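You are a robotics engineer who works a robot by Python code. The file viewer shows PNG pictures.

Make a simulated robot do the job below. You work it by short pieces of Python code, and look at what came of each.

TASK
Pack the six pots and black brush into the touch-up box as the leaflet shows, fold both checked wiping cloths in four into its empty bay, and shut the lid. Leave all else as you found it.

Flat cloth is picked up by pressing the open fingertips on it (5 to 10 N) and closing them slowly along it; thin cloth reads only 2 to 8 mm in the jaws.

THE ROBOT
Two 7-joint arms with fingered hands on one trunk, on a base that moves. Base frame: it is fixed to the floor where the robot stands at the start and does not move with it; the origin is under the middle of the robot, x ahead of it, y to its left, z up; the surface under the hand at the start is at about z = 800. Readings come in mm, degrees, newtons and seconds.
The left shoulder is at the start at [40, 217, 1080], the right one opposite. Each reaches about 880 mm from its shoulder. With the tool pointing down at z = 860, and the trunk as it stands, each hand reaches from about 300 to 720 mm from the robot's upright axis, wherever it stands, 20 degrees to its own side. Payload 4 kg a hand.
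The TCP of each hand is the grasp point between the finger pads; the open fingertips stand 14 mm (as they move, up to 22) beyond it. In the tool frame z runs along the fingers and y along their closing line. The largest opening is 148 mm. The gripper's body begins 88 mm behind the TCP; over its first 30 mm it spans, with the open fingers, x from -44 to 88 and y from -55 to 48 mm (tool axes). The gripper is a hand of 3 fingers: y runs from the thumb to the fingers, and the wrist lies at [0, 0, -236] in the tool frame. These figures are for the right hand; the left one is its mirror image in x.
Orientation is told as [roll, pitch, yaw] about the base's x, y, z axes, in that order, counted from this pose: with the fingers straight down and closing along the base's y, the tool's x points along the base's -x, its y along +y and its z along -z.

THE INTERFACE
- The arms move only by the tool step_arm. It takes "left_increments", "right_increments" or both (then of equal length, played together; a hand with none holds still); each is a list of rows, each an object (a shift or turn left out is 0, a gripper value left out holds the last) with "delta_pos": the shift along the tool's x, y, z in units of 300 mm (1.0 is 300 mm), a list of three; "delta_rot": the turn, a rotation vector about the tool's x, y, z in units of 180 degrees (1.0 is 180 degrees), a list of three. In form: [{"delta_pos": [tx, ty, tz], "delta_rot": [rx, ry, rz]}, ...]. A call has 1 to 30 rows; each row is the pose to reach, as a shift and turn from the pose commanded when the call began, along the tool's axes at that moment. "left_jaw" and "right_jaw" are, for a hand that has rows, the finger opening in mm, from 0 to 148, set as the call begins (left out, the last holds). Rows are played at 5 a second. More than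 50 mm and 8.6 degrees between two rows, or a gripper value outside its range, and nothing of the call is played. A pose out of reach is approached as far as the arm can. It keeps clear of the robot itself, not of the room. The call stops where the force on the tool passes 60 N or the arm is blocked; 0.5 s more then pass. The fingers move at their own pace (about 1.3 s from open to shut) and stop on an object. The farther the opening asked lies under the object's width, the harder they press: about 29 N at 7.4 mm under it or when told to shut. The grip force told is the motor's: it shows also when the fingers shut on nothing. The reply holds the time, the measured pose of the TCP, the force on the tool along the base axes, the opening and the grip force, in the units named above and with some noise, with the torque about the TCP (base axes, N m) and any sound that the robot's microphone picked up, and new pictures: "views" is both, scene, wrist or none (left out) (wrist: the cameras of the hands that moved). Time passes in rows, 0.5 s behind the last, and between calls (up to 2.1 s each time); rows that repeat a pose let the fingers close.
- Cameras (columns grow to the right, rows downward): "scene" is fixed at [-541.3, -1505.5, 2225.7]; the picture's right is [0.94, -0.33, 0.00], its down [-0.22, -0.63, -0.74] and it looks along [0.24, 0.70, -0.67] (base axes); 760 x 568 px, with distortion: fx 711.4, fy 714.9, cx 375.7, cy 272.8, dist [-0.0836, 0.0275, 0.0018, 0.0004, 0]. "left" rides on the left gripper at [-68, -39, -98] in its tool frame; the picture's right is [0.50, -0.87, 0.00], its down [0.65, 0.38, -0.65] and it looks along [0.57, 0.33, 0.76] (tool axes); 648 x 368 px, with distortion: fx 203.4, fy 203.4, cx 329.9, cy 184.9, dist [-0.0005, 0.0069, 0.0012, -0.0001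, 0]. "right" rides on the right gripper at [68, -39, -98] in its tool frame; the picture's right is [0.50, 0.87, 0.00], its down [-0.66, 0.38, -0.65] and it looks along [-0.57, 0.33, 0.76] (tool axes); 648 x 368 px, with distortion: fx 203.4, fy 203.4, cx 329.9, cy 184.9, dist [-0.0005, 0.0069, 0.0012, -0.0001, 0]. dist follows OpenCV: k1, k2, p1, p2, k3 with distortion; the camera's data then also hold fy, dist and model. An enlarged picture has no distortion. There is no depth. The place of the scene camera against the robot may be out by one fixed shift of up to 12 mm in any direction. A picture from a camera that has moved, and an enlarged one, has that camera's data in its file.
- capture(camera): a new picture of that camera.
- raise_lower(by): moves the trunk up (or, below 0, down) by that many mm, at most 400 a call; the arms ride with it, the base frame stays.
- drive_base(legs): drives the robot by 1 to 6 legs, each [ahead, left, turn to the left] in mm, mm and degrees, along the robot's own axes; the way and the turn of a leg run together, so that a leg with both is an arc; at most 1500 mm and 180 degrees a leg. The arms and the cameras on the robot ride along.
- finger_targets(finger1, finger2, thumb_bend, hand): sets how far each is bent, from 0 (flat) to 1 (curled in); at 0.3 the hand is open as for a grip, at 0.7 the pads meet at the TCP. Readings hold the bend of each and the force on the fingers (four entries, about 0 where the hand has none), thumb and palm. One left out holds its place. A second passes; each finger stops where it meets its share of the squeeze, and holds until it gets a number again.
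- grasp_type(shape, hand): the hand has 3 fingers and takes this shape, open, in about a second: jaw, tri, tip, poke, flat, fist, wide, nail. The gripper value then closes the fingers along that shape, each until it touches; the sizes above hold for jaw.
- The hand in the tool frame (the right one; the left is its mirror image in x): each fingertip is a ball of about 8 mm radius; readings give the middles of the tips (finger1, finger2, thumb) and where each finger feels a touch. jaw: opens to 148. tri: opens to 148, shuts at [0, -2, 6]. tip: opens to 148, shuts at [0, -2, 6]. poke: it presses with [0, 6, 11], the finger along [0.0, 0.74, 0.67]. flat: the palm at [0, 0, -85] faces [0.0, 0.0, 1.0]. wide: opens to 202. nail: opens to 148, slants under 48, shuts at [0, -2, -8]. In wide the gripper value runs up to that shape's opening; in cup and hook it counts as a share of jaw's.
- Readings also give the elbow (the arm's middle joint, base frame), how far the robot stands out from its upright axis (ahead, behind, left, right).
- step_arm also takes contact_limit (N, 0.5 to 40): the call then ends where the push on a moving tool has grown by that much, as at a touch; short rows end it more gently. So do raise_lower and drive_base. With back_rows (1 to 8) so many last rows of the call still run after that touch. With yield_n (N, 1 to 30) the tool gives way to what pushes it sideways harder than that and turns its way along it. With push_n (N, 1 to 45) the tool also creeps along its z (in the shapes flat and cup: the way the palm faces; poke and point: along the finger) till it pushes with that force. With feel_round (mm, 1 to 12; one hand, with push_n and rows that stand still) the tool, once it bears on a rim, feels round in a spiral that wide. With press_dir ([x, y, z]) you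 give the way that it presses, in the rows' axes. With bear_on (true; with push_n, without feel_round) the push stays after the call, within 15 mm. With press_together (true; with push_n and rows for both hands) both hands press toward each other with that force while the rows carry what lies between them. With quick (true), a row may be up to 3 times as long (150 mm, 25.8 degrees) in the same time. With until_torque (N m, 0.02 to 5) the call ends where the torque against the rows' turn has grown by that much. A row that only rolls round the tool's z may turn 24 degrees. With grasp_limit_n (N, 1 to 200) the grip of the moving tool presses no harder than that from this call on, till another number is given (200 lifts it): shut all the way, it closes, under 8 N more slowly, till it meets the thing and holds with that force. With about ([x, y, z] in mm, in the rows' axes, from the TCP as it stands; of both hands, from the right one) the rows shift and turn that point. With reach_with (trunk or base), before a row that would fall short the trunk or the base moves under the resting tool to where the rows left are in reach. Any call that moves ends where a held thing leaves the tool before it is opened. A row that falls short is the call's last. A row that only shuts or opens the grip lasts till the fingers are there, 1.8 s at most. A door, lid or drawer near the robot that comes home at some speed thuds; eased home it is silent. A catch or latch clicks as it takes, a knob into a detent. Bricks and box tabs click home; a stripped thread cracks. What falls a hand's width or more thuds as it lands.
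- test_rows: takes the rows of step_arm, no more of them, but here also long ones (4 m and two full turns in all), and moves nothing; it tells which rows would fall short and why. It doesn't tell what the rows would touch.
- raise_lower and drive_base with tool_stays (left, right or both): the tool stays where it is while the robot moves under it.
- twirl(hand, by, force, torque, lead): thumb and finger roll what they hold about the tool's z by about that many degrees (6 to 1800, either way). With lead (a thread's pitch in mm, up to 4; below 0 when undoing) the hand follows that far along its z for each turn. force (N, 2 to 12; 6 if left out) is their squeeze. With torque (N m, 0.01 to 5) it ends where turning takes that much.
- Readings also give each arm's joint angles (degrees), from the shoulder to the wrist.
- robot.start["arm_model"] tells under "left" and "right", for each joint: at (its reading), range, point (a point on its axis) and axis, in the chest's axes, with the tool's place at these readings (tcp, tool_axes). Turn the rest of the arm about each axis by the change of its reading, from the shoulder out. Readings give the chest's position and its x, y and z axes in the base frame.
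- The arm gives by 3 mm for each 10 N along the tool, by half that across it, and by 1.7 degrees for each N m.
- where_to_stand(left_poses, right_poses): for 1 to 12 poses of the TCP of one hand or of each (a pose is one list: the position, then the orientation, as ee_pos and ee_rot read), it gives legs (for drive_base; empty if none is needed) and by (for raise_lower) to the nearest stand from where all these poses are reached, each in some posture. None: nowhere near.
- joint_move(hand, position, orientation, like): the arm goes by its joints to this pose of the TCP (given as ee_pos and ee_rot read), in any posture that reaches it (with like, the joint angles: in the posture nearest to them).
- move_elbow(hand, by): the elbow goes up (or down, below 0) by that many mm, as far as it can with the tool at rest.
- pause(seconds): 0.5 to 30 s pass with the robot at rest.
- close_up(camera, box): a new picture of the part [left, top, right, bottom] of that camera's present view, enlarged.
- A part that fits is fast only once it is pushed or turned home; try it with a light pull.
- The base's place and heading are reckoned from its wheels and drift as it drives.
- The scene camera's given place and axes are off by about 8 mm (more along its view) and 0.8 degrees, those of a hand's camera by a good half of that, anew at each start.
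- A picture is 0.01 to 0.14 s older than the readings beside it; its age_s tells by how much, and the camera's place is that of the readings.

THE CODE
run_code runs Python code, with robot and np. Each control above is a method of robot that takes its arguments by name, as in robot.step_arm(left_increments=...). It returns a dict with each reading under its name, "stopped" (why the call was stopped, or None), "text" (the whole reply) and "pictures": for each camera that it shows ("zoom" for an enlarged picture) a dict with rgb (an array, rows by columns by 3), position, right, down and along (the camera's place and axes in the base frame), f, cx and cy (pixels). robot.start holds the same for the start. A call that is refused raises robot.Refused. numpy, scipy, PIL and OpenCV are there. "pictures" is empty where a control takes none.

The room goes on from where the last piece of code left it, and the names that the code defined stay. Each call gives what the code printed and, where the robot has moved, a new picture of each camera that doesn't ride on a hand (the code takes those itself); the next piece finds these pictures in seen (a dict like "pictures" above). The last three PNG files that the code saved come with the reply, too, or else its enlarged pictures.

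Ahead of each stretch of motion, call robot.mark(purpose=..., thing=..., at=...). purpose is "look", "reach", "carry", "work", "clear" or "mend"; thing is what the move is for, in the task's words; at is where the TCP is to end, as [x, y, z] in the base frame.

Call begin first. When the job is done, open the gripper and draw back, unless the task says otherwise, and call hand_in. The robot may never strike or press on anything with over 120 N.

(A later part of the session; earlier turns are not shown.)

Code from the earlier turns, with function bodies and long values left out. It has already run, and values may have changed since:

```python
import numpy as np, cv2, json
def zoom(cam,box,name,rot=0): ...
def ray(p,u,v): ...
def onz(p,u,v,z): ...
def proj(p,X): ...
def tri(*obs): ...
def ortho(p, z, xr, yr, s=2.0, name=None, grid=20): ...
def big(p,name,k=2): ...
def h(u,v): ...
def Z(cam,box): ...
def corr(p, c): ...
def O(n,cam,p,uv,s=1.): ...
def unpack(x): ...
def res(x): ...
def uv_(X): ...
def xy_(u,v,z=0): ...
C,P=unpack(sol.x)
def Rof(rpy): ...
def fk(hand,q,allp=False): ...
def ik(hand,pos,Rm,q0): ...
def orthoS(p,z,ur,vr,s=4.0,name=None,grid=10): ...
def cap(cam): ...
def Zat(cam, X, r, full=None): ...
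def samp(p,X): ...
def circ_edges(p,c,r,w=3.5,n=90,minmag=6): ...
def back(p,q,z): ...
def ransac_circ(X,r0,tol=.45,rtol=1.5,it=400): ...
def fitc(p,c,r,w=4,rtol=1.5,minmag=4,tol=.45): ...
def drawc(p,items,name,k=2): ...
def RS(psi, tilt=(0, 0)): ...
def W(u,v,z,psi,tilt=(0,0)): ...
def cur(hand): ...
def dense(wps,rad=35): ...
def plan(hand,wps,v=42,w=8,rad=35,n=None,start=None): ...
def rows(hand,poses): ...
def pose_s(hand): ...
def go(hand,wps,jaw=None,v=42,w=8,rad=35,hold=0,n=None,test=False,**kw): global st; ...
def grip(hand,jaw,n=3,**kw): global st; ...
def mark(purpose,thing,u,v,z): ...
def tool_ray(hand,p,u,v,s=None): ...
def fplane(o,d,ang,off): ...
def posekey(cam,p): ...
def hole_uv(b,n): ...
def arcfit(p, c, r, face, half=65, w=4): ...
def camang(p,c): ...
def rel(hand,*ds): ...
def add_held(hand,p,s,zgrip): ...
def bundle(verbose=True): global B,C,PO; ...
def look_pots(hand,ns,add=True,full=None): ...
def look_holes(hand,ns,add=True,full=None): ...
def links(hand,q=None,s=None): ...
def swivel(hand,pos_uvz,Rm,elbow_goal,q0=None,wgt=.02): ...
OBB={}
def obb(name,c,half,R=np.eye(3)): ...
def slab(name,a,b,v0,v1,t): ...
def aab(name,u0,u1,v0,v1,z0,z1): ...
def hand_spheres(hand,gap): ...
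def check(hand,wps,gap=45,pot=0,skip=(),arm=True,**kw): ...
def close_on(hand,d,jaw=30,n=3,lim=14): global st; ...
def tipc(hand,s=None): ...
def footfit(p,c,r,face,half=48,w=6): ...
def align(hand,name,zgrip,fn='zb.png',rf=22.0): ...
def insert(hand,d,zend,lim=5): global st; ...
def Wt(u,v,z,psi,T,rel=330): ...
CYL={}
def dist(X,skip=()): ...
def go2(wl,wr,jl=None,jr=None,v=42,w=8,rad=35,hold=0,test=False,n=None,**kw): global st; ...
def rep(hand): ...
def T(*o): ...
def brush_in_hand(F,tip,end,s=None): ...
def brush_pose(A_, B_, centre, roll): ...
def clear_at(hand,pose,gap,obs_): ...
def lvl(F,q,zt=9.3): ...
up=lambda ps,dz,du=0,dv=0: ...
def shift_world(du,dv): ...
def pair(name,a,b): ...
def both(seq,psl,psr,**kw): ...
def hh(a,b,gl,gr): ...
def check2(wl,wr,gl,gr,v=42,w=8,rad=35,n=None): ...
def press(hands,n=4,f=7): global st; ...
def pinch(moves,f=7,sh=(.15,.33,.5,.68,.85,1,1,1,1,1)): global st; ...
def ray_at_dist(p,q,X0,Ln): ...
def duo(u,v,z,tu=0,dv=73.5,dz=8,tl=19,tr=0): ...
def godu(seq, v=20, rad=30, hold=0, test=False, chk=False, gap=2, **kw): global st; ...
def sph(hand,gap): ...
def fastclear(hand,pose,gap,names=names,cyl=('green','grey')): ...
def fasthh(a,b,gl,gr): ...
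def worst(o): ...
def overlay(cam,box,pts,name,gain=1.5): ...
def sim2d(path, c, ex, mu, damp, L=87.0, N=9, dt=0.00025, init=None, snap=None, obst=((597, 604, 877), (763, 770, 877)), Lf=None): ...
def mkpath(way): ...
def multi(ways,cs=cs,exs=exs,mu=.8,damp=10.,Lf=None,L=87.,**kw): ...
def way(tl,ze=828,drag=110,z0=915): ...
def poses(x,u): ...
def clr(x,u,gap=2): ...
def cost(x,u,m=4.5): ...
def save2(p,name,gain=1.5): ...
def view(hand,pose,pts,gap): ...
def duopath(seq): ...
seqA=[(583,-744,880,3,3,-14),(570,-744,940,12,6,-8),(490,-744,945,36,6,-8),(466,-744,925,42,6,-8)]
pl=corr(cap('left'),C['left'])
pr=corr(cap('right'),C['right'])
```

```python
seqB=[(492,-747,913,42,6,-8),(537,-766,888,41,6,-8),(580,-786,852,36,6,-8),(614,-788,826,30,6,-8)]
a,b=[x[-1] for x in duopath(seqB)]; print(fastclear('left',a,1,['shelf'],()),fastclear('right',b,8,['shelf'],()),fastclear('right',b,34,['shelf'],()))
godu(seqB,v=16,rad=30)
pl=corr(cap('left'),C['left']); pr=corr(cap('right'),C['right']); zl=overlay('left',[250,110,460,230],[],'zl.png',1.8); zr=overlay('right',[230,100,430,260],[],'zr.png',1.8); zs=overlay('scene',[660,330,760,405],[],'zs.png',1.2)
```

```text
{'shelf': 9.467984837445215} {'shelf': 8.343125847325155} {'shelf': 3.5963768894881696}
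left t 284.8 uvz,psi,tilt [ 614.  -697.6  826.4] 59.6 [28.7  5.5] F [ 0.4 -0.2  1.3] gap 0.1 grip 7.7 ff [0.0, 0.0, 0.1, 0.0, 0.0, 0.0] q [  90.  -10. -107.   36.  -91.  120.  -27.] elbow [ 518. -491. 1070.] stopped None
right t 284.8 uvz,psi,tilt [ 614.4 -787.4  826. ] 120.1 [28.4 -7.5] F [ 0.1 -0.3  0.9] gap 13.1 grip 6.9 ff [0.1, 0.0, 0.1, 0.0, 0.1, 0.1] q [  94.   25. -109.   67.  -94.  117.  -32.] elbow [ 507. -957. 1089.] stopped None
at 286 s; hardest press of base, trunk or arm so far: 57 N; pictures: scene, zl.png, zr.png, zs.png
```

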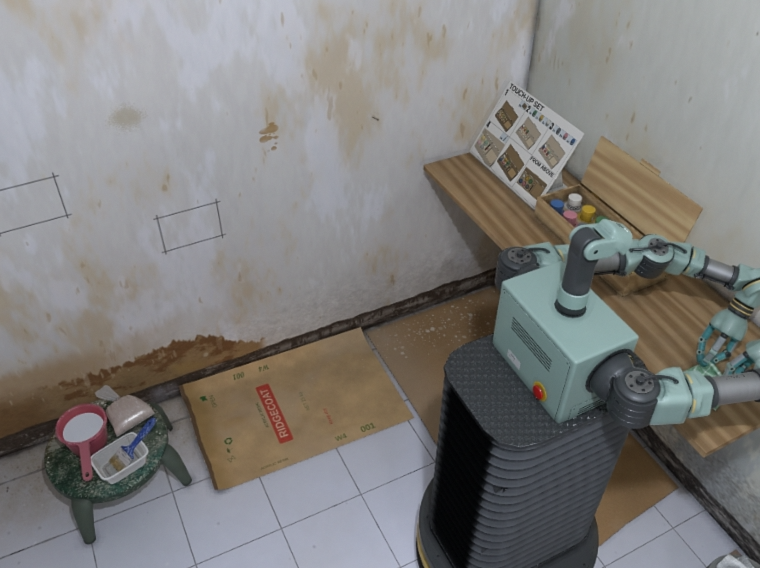

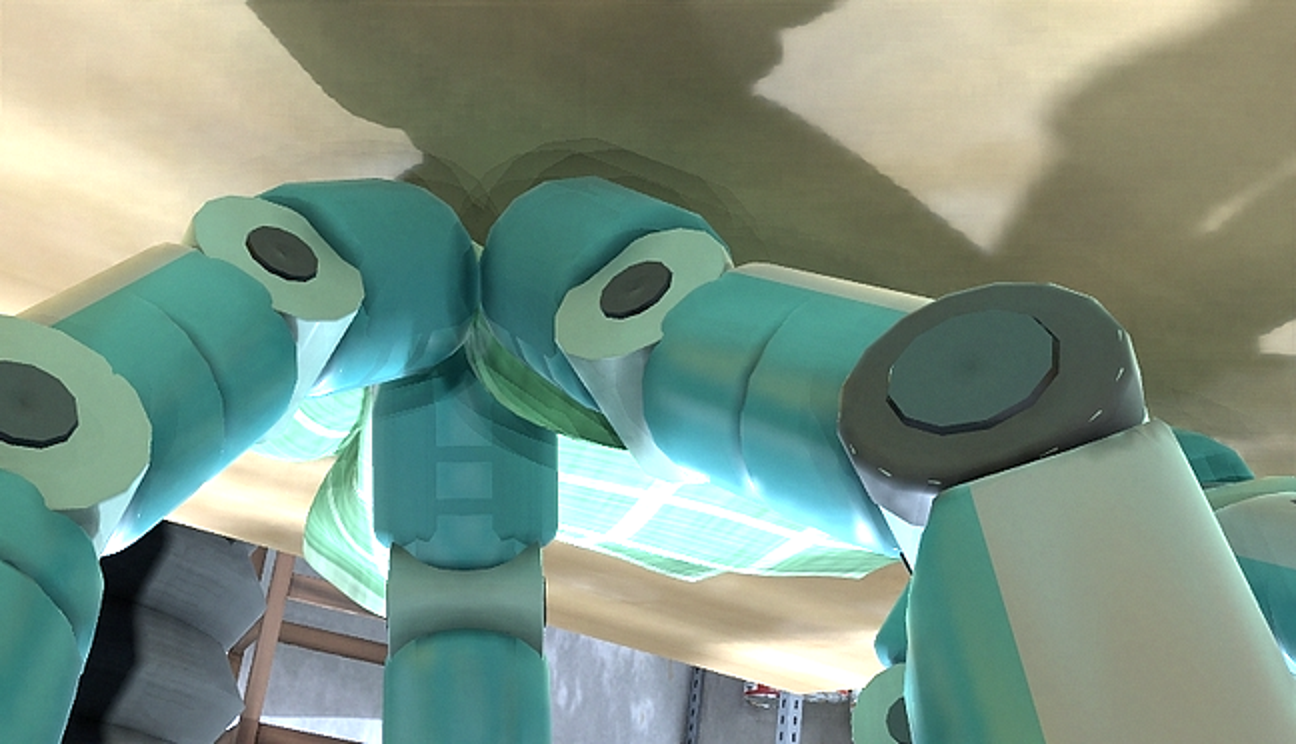

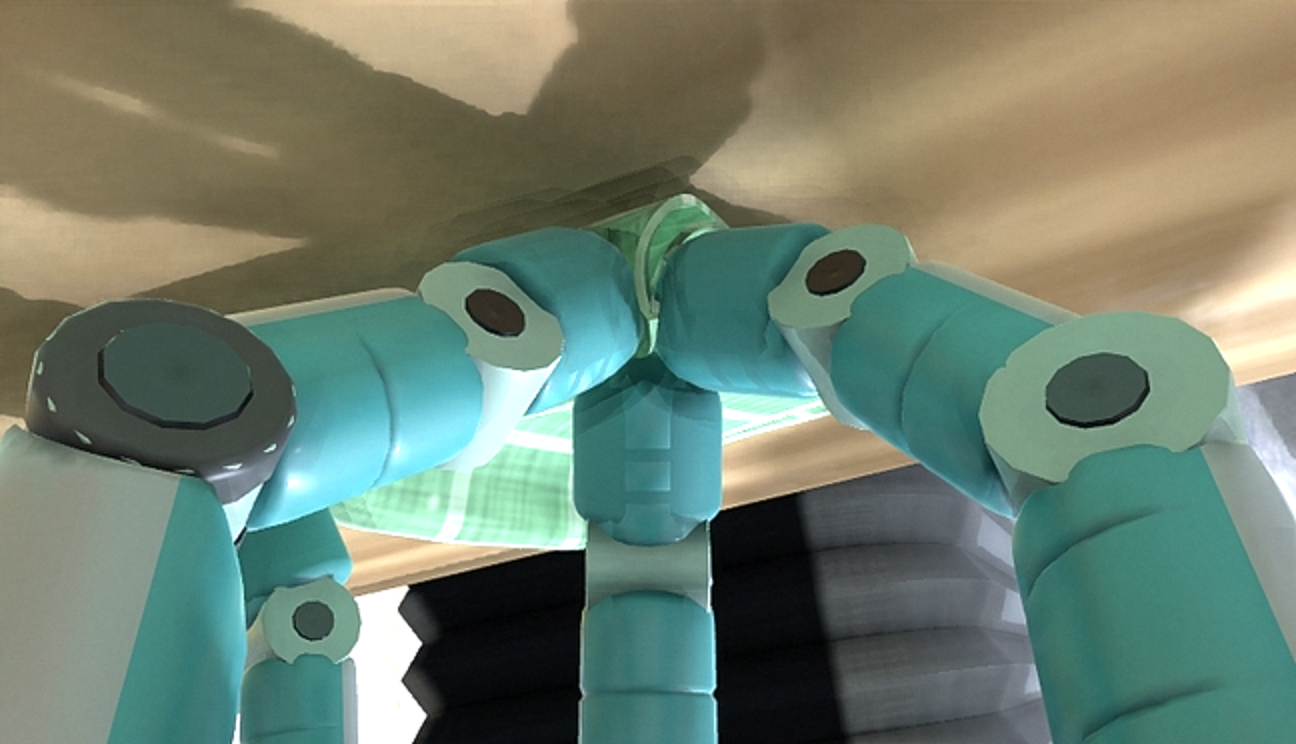

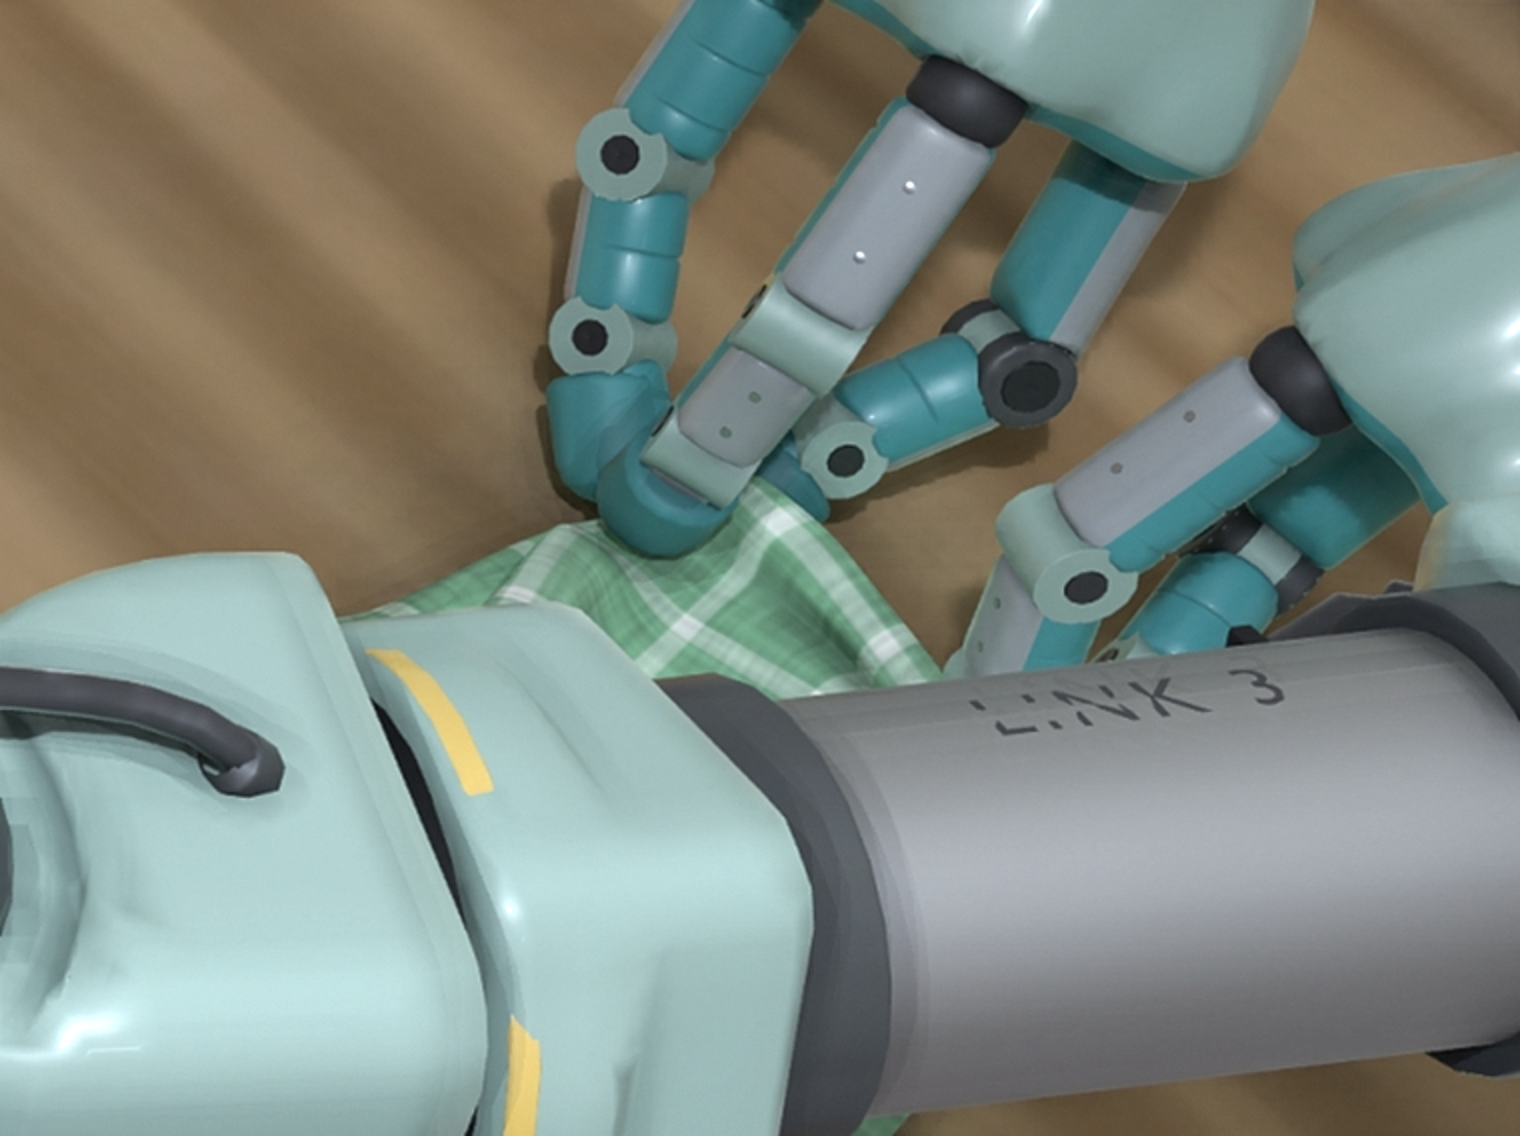

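```python
mark('clear','green checked cloth',600,-860,900)
go2([W(615,-694,830,60,(30,6))],[W(615,-791,830,120,(30,-8))],jl=34,jr=34,n=2,hold=2)
wl=[W(640,-686,878,62,(24,5)),W(640,-690,915,85,(3,0))]; wr=[W(640,-800,878,120,(24,-8)),W(580,-890,900,125,(3,0))]
n=8; print(min(fasthh(a,b,34,34) for a,b in zip(plan('left',wl,n=n),plan('right',wr,n=n))))
go2(wl,wr,n=n)
pl=corr(cap('left'),C['left']); pr=corr(cap('right'),C['right'])
pair('oL.png',orthoS(pl,804,(490,670),(-840,-660),s=3.5),orthoS(pr,804,(490,670),(-840,-660),s=3.5))
pts=np.array([xy_(u,v,803) for u in (510,640) for v in (-680,-810)])
zl=corr(Zat('left',pts,6,pl),C['left']); zr=corr(Zat('right',pts,6,pr),C['right']); save2(zl,'zl.png',1.3); save2(zr,'zr.png',1.3)
```

```text
left t 288.1 uvz,psi,tilt [ 614.3 -693.5  829.4] 60.0 [28.7  5.8] F [-0.1  0.5  0. ] gap 35.2 grip 0.2 ff [0.0, 0.0, 0.0, 0.1, 0.0, 0.0] q [  91.   -9. -107.   38.  -91.  120.  -26.] elbow [ 523. -486. 1070.] stopped None
right t 288.1 uvz,psi,tilt [ 614.6 -791.4  830.8] 120.1 [28.4 -7.5] F [ 0.5  0.2 -1.2] gap 33.8 grip 0.1 ff [0.0, 0.0, 0.0, 0.0, 0.0, 0.0] q [  95.   26. -109.   67.  -94.  118.  -32.] elbow [ 505. -962. 1095.] stopped None
29.308624617951892
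left t 290.5 uvz,psi,tilt [ 638.3 -689.7  915.7] 85.2 [ 3.  -0.1] F [-0.6 -0.4 -0.4] gap 35.2 grip 0.1 ff [0.1, 0.0, 0.1, 0.1, 0.0, 0.0] q [ 105.   -2. -102.   68. -101.  104.   30.] elbow [ 521. -435. 1164.] stopped None
right t 290.5 uvz,psi,tilt [ 581.5 -890.2  900.2] 124.6 [ 3.2 -0.2] F [-0.2 -0.1 -0.8] gap 33.8 grip 0.0 ff [0.1, 0.1, 0.1, 0.0, 0.1, 0.0] q [ 109.   50. -106.  106. -110.  106.  -14.] elbow [  412. -1085.  1154.] stopped None
at 290 s; hardest press of base, trunk or arm so far: 57 N; pictures: scene, oL.png, zl.png, zr.png
```

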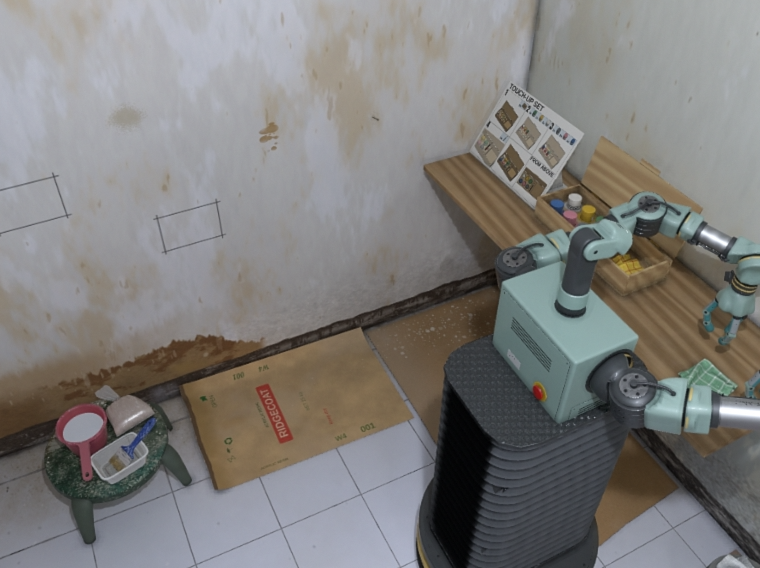

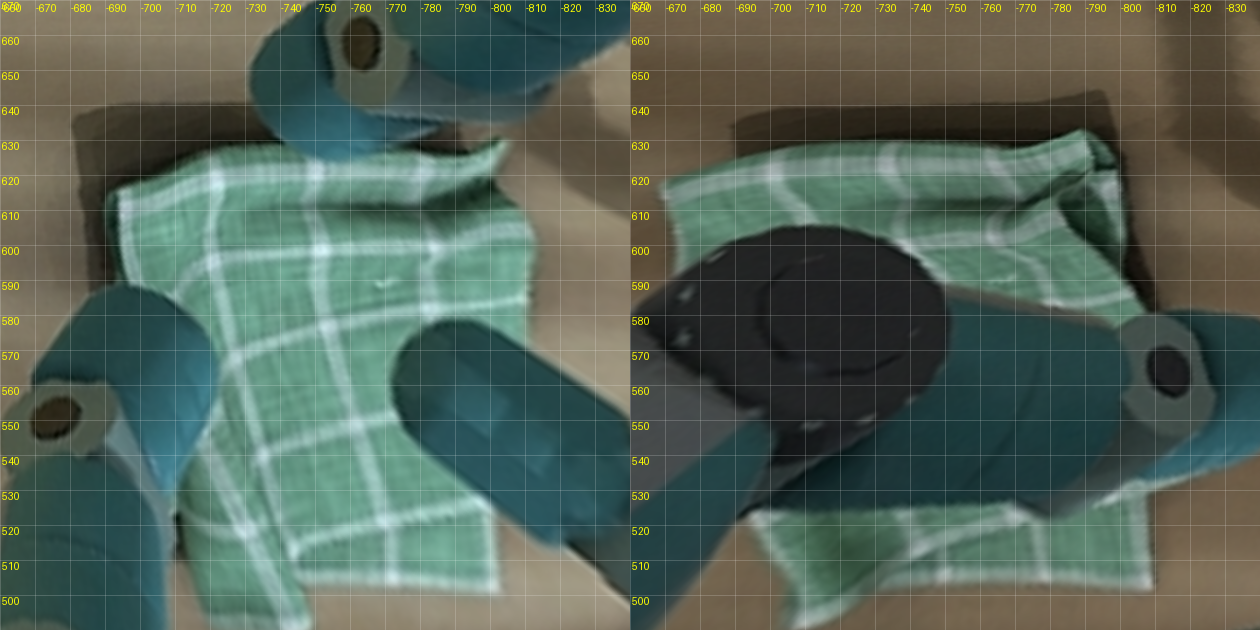

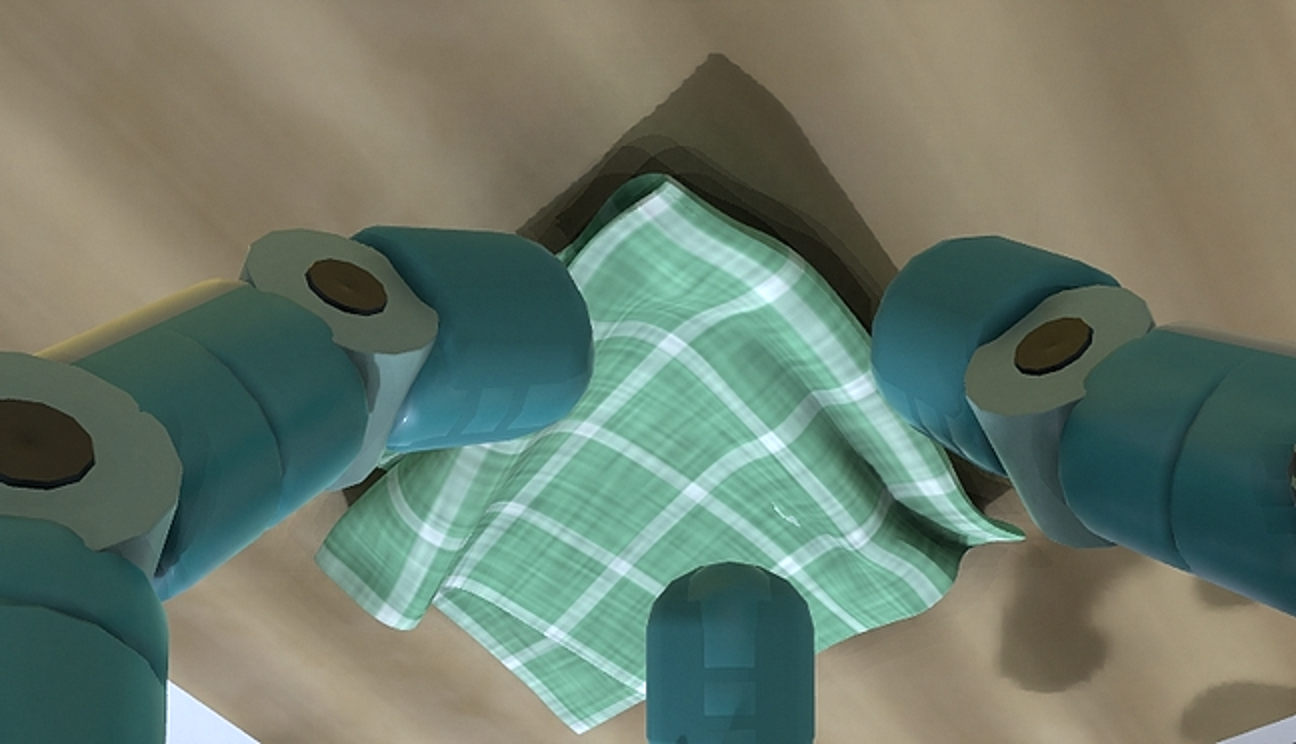

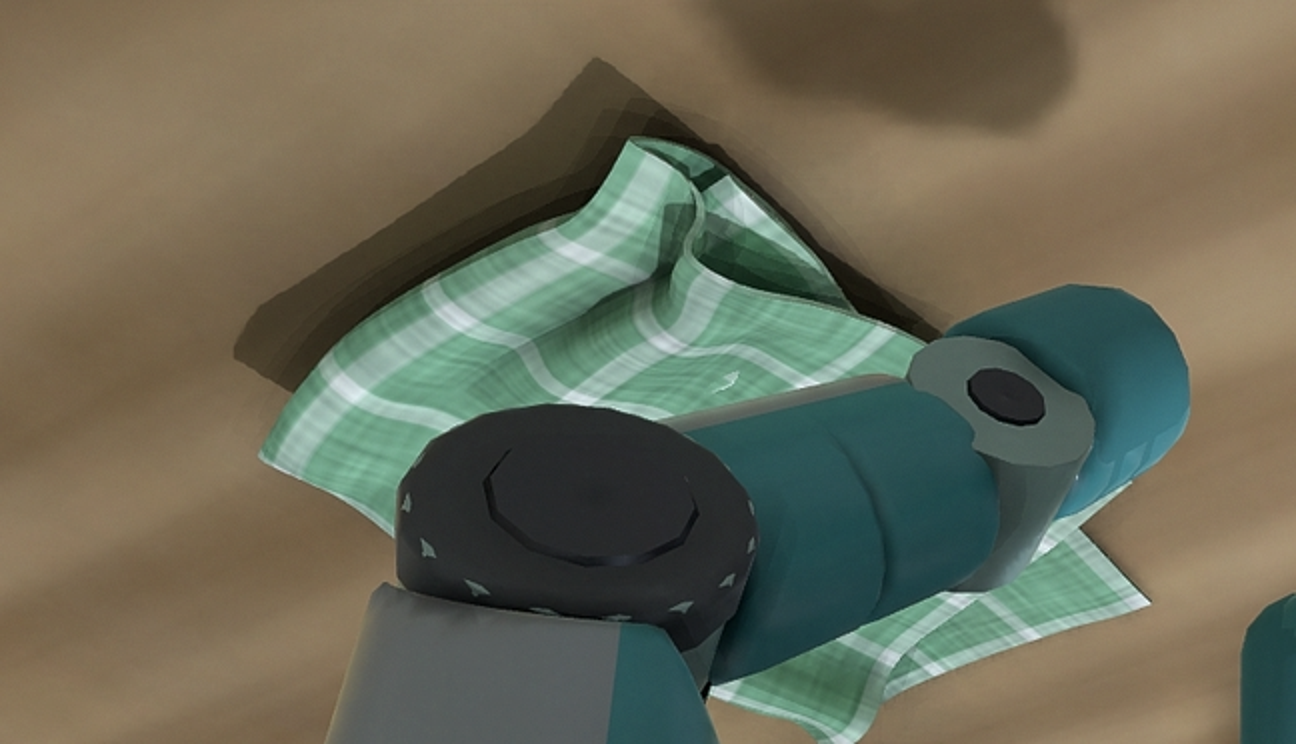

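```python
zs=overlay('scene',[672,350,744,404],[],'zs.png',1.15)
for n,a,b in [('L2 corner',(580,734),(1150,603)),('crease open',(1023,537),(630,139)),('closed corner',(667,180),(260,456)),('4,1',(770,290),(345,388)),('4,2',(855,392),(445,315)),('4,3',(925,490),(572,255)),('3,3',(853,543),(660,335)),('3,2',(770,440),(555,393))]: print(n,T((zl,a),(zr,b)))
```

```text
L2 corner (array([ 498. , -806.7,  800. ]), [0.2, 0.2])
crease open (array([ 633.8, -796.6,  814.2]), [0.2, 0.2])
closed corner (array([ 620.6, -689.2,  818.4]), [0.1, 0.1])
4,1 (array([ 623.2, -716.3,  817.2]), [0.2, 0.2])
4,2 (array([ 624.6, -744.3,  815.8]), [0.9, 0.9])
4,3 (array([ 623.5, -772.9,  815.4]), [0.6, 0.6])
3,3 (array([ 605.5, -775.3,  817.6]), [1.6, 1.6])
3,2 (array([ 604.2, -745.4,  814.1]), [1.2, 1.2])
at 290 s; hardest press of base, trunk or arm so far: 57 N; pictures: zs.png
```

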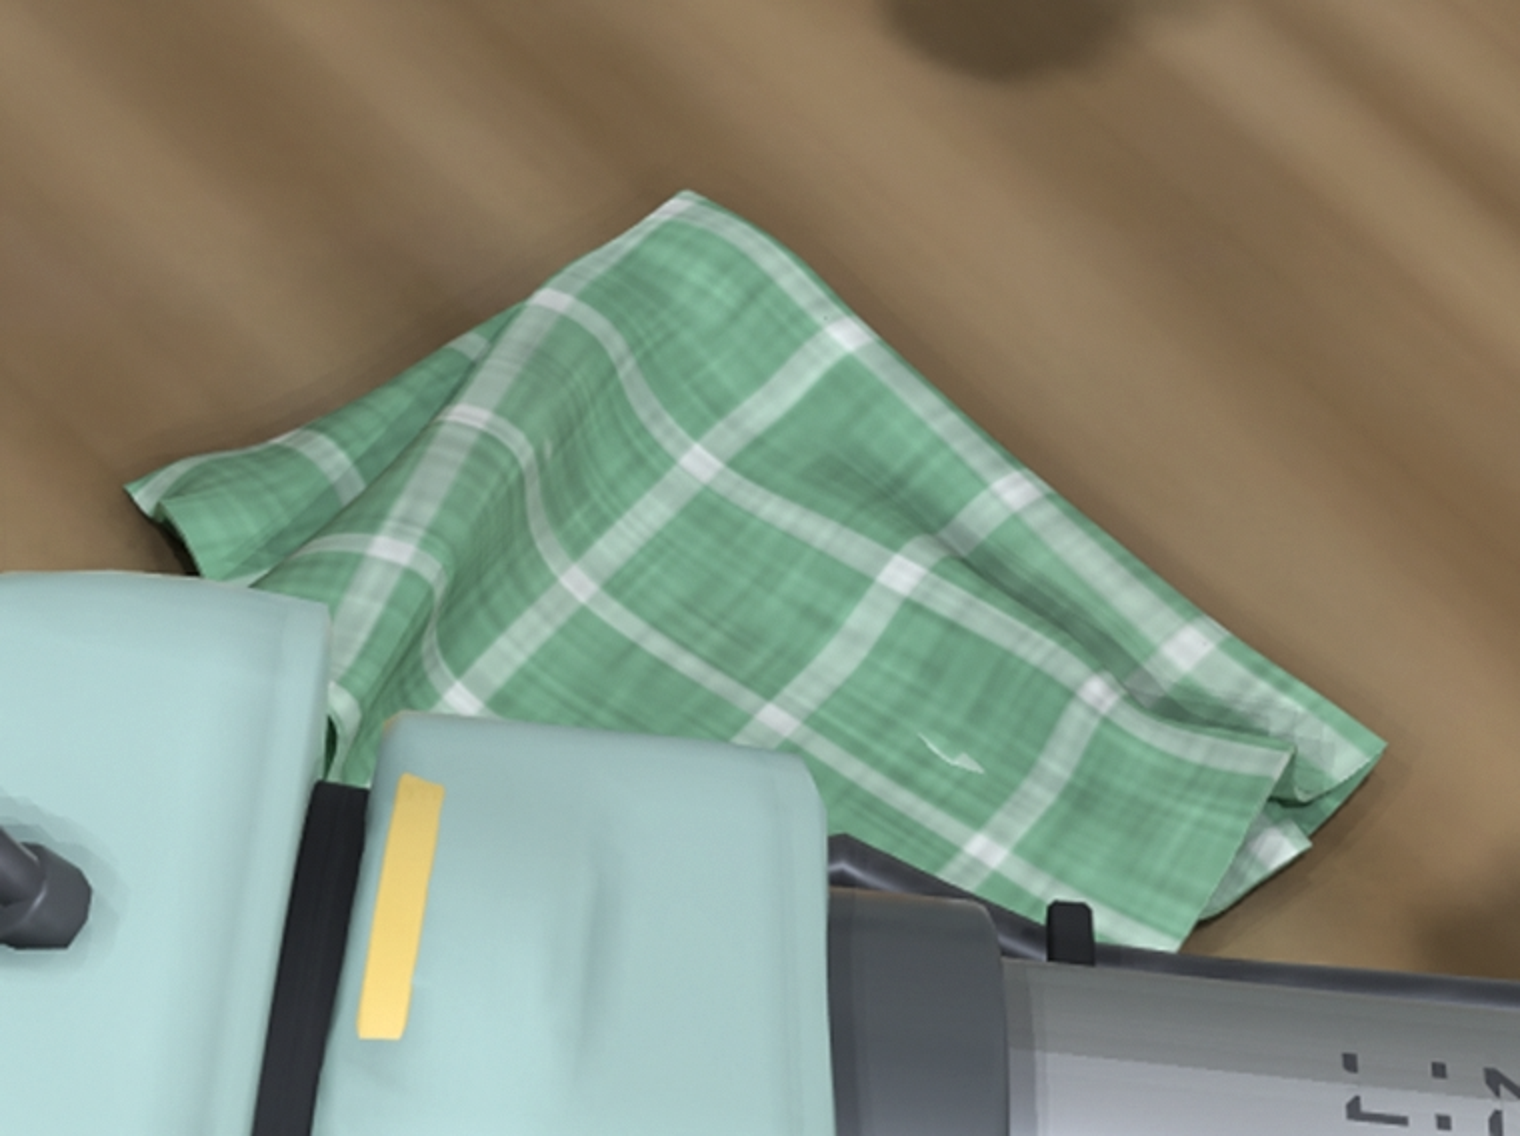

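```python
mark('reach','folded green cloth: its folded edge',625,-727,819)
wl=[W(625,-727,870,96),W(625,-727,821,96)]
print(min(fasthh(p,cur('right'),36,34) for p in plan('left',wl)))
go('left',wl,jaw=38,v=28)
press(['left'],n=3,f=6)
n_=np.array([np.cos(np.radians(6)),np.sin(np.radians(6))])
pinch({'left':(*(-9*n_),0)},f=6,sh=(.2,.45,.7,.9,1,1,1,1))
pl=corr(cap('left'),C['left']); big(pl,'l.png'); zs=overlay('scene',[672,350,744,404],[],'zs.png',1.15); zr=overlay('right',[100,60,330,260],[],'zr.png',1.4)
```

```text
53.556959077282244
left t 292.2 uvz,psi,tilt [ 625.7 -726.8  819.9] 95.7 [-0.   0.1] F [-0.  -0.3  0.2] gap 38.2 grip 0.0 ff [0.0, 0.1, 0.0, 0.0, 0.1, 0.1] q [  95.   -6. -102.   70. -109.   95.   52.] elbow [ 525. -462. 1102.] stopped None
left t 293.4 uvz,psi,tilt [ 624.4 -727.   816.8] 96.2 [-0.1  0.2] F [ 0.1 -0.5  6.8] gap 39.1 grip 0.0 ff [0.0, 0.1, 0.0, 0.0, 0.0, 0.0] q [  95.   -6. -102.   70. -109.   95.   52.] elbow [ 524. -457. 1096.] stopped None
left t 295.6 uvz,psi,tilt [ 617.2 -728.1  816.8] 96.2 [-0.2  0.2] F [ 0.2 -0.1  7. ] gap 0.1 grip 7.6 ff [0.0, 0.0, 0.0, 0.0, 0.0, 0.0] q [  95.   -5. -102.   72. -110.   94.   54.] elbow [ 528. -458. 1098.] stopped None
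   tips [[-10.0, 5.9, 6.5], [9.4, 6.3, 5.6], [-0.4, -6.5, 6.4]]
at 296 s; hardest press of base, trunk or arm so far: 57 N; pictures: scene, l.png, zs.png, zr.png
```

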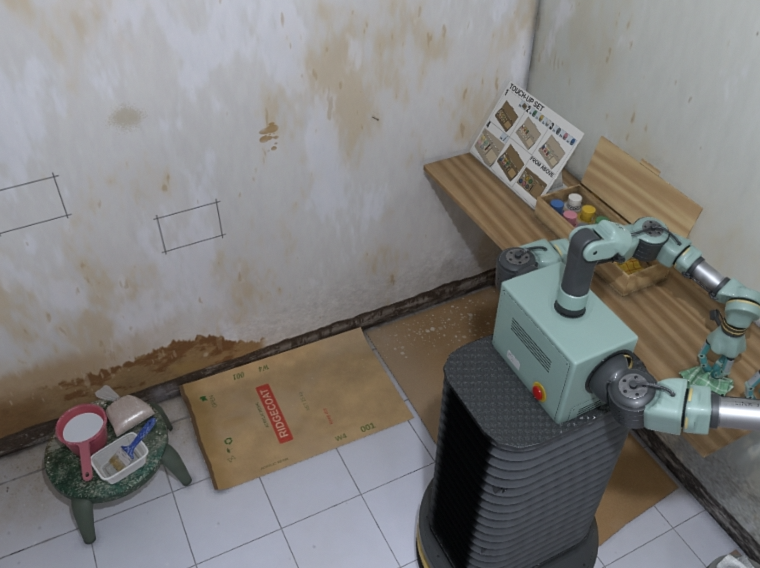

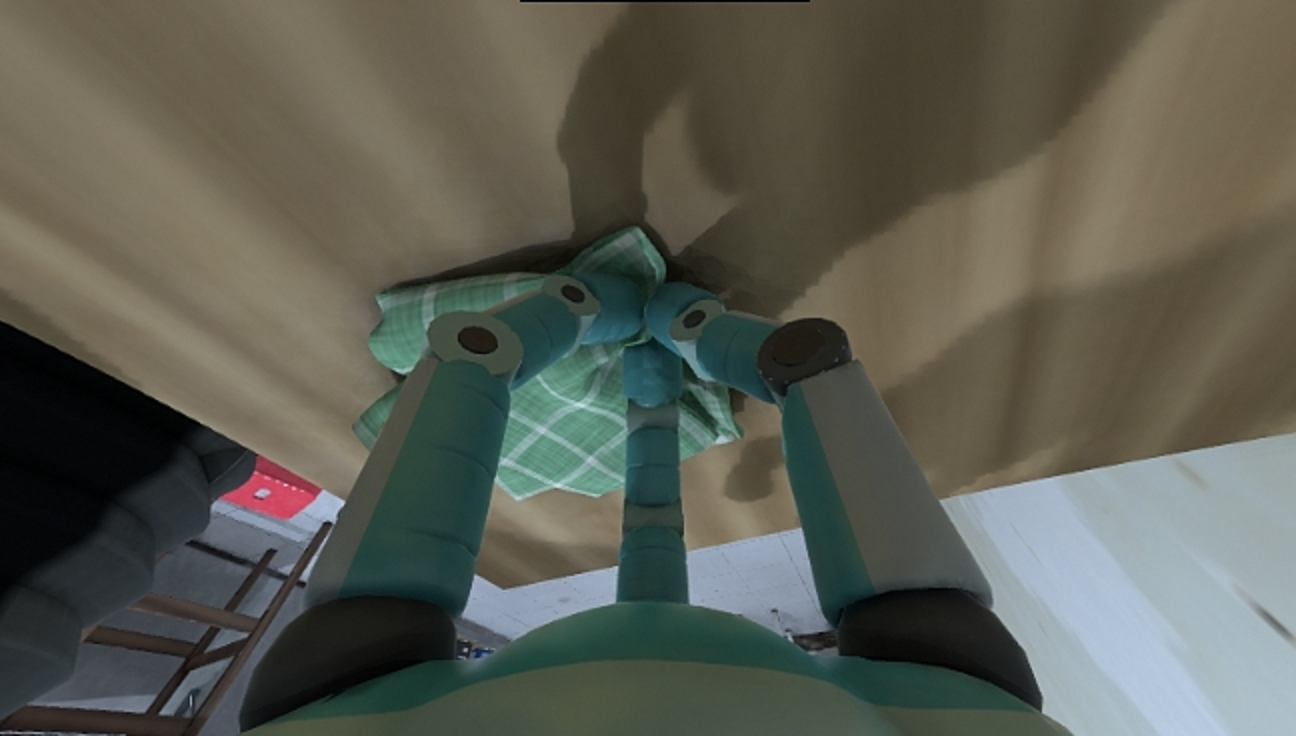

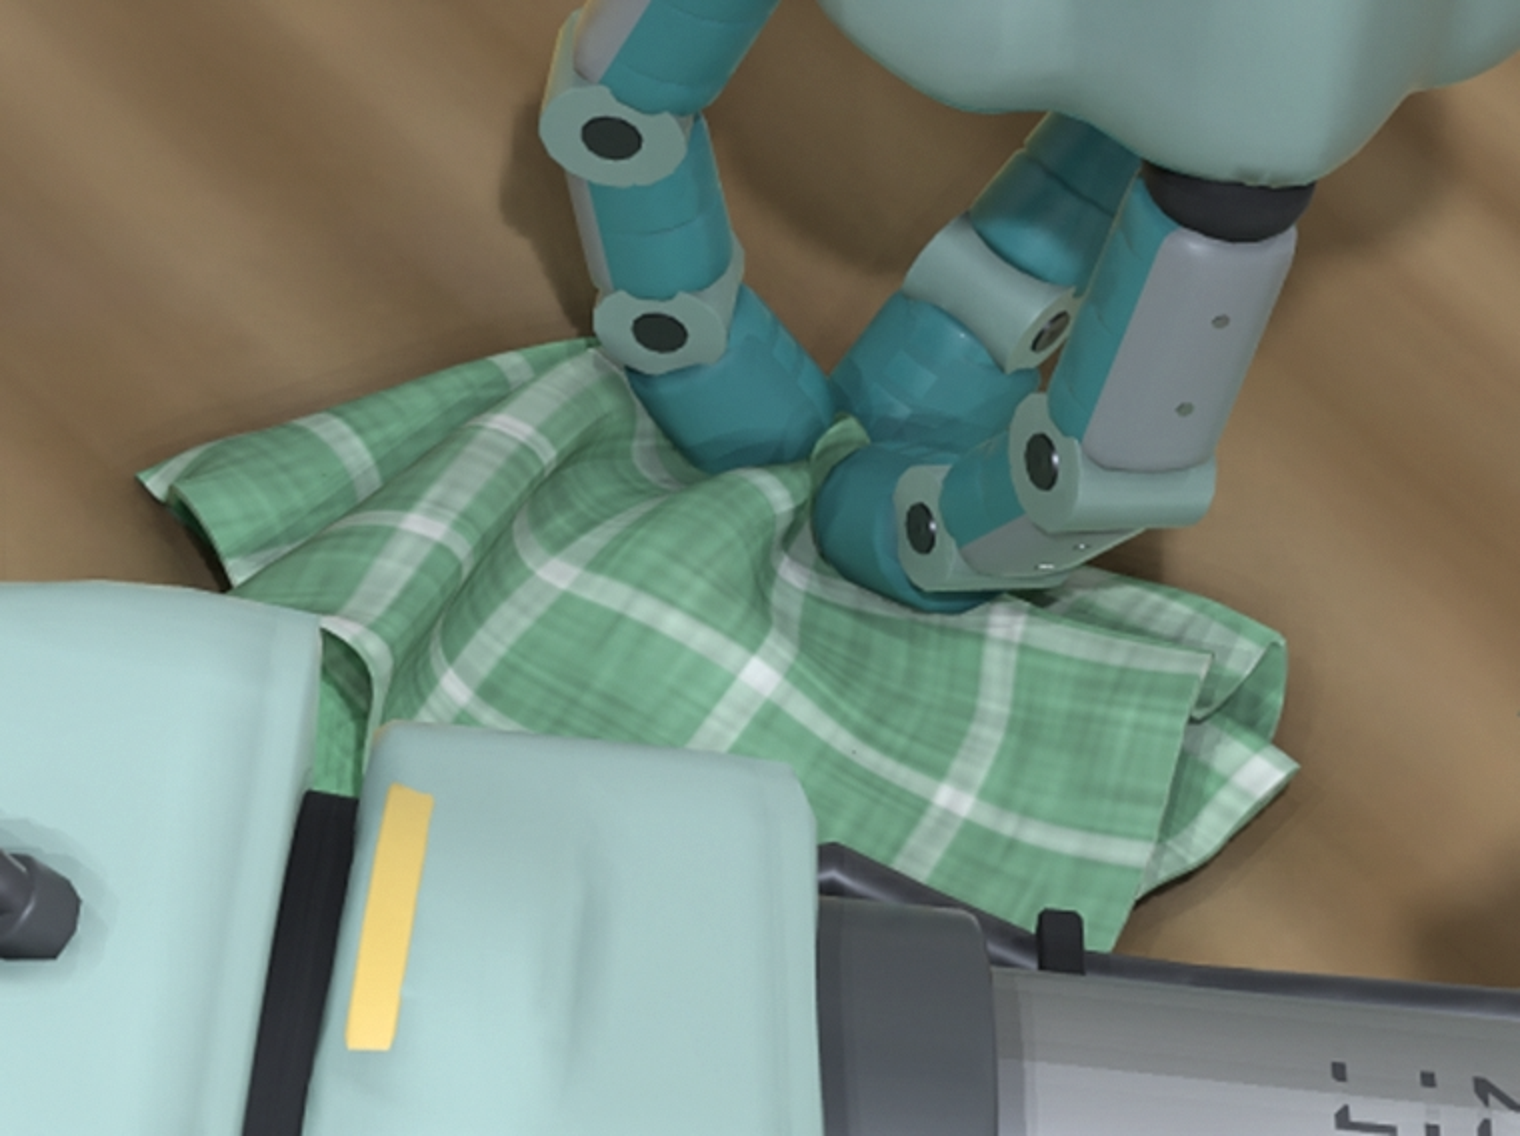

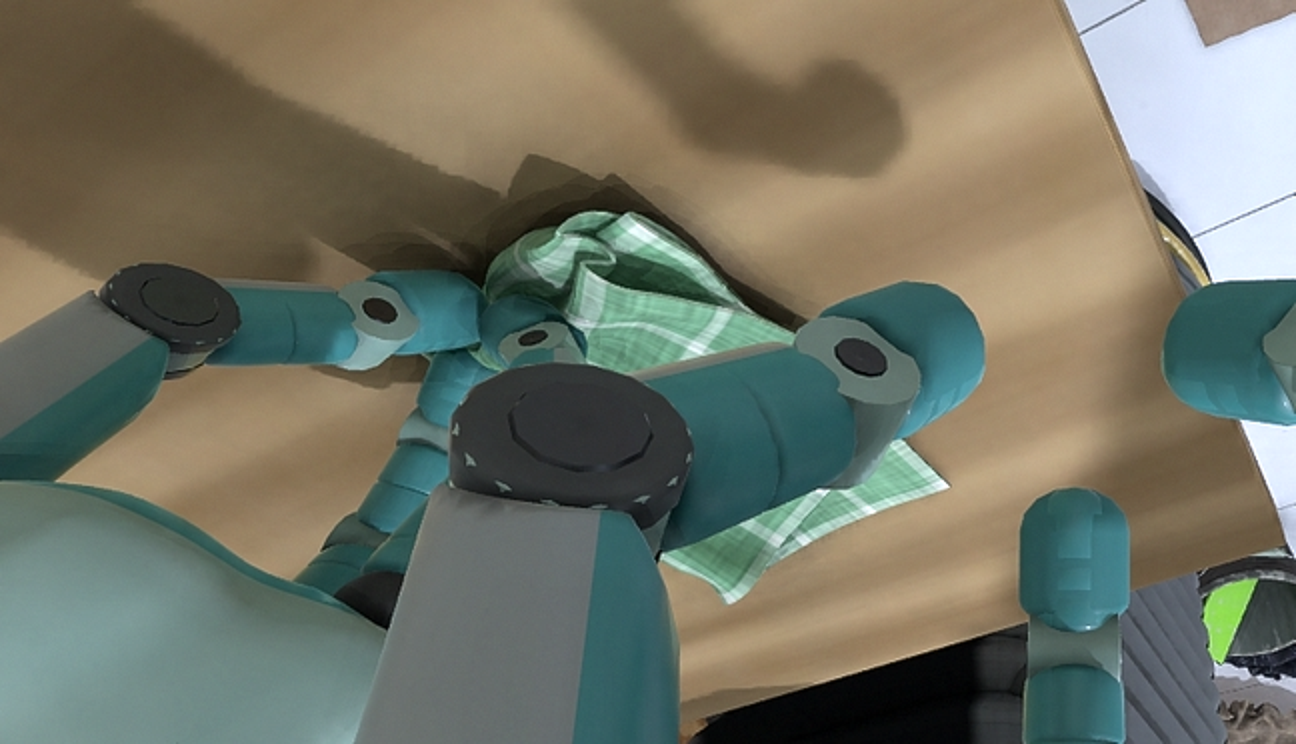

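```python
import inspect
print(OBB.keys(), CYL.keys())
rep('left'); rep('right')
```

```text
dict_keys(['leaflet', 'lid', 'sidewall', 'backwall', 'front', 'back', 'leftw', 'rightw', 'divider', 'shelf', 'plate', 'crF1', 'crF2', 'crB1', 'crB2', 'brush']) dict_keys(['green', 'yellow', 'white', 'grey', 'blue', 'pink'])
left t 295.6 uvz,psi,tilt [ 617.2 -728.1  816.8] 96.2 [-0.2  0.2] F [ 0.2 -0.1  7. ] gap 0.1 grip 7.6 ff [0.0, 0.0, 0.0, 0.0, 0.0, 0.0] q [  95.   -5. -102.   72. -110.   94.   54.] elbow [ 528. -458. 1098.] stopped None
right t 295.6 uvz,psi,tilt [ 579.9 -890.3  899.5] 124.6 [ 3.2 -0.2] F [ 0.4 -0.2  0. ] gap 33.8 grip 0.0 ff [0.0, 0.1, 0.0, 0.0, 0.0, 0.0] q [ 109.   50. -106.  106. -109.  106.  -14.] elbow [  408. -1085.  1152.] stopped None
at 296 s; hardest press of base, trunk or arm so far: 57 N; pictures: none, as the robot has not moved
```

```python
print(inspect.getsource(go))
for k in ('front','back','leftw','rightw','divider','lid','brush','backwall'): print(k,np.round(OBB[k][0],1),np.round(OBB[k][1],1))
s=cap('scene'); save2(s,'a.png',1.2)
sc=corr(s,C['scene']) if 'scene' in C else s
q=proj(sc,np.array([xy_(560,-740,810),xy_(680,-300,850)])); print(q)
zoom('scene',[int(q[0,0]-60),int(q[0,1]-50),int(q[0,0]+60),int(q[0,1]+40)],'b.png')
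save2(cap('left'),'c.png',1.3)
```

```text
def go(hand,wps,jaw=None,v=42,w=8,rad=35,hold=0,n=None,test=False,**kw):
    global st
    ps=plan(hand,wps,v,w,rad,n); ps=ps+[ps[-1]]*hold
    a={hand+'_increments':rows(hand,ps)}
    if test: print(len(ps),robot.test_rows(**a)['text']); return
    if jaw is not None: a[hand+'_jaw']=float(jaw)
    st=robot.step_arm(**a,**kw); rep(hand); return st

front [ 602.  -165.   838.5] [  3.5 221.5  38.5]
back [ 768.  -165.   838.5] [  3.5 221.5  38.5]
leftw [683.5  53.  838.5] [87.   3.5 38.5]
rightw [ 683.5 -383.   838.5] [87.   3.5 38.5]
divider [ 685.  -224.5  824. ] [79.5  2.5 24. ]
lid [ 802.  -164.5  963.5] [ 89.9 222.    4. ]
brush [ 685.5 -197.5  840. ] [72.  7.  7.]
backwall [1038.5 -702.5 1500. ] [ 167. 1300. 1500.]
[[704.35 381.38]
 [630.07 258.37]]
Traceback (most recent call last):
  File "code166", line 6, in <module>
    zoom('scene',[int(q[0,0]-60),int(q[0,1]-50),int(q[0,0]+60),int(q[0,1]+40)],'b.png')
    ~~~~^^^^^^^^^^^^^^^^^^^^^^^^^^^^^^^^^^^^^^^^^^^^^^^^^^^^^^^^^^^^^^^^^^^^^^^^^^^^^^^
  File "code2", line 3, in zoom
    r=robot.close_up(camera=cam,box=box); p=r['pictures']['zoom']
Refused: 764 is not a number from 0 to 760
at 296 s; hardest press of base, trunk or arm so far: 57 N; pictures: a.png
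```

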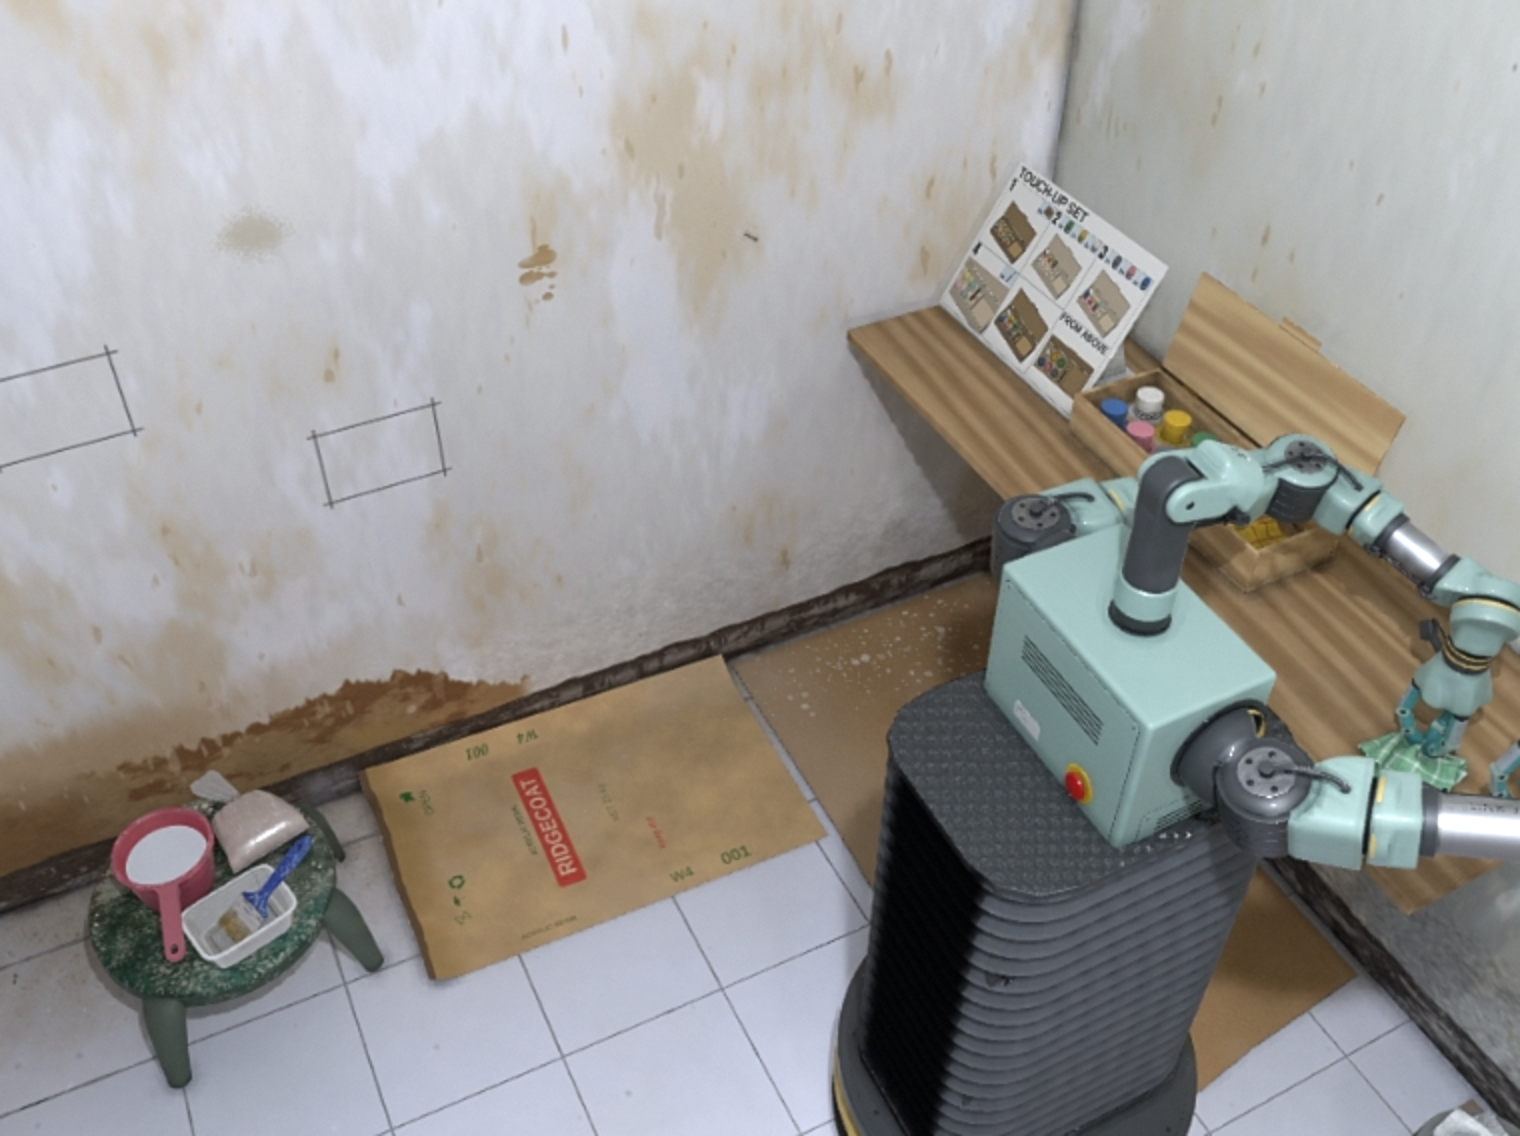

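```python
zoom('scene',[660,335,760,415],'a.png')
save2(cap('left'),'b.png',1.3)
save2(cap('right'),'c.png',1.3)
lift=[W(612,-728,870,98),W(607,-700,930,125),W(610,-650,958,142)]
go('left',lift,test=True)
into=[W(662,-456,962,172),W(664,-387,950,180,(0,5)),W(664,-340,902,180,(0,5)),W(664,-313,876,180,(0,-1)),W(664,-290,858,180,(0,-9)),W(664,-266,850,180,(0,-16))]
go('left',lift+into,test=True)
check('left',lift+into,gap=0)
```

```text
9 every row is in reach
left fingertips at the last pose, as now bent (base frame): [[678.0, -566.0, 950.0], [694.0, -576.0, 950.0], [692.0, -561.0, 949.0]]
20 every row is in reach
left fingertips at the last pose, as now bent (base frame): [[685.0, -184.0, 840.0], [704.0, -181.0, 840.0], [694.0, -171.0, 843.0]]
20 rows; [(('finger', 'front'), (np.float64(10.3), array([ 664., -266.,  850.]))), (('finger', 'shelf'), (np.float64(18.5), array([ 616., -728.,  833.]))), (('finger', 'divider'), (np.float64(18.6), array([ 664., -266.,  850.])))]
 q min [  99.   -5. -103.   76. -134.   94.   58.    0.] 
 q max [ 114.   48. -103.   92.  -96.  115.  104.    0.] 
 q end [  99.   47. -103.   92. -134.  115.   97.    0.] elbow [ 446. -159. 1109.]
at 296 s; hardest press of base, trunk or arm so far: 57 N; pictures: scene, a.png, b.png, c.png
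```

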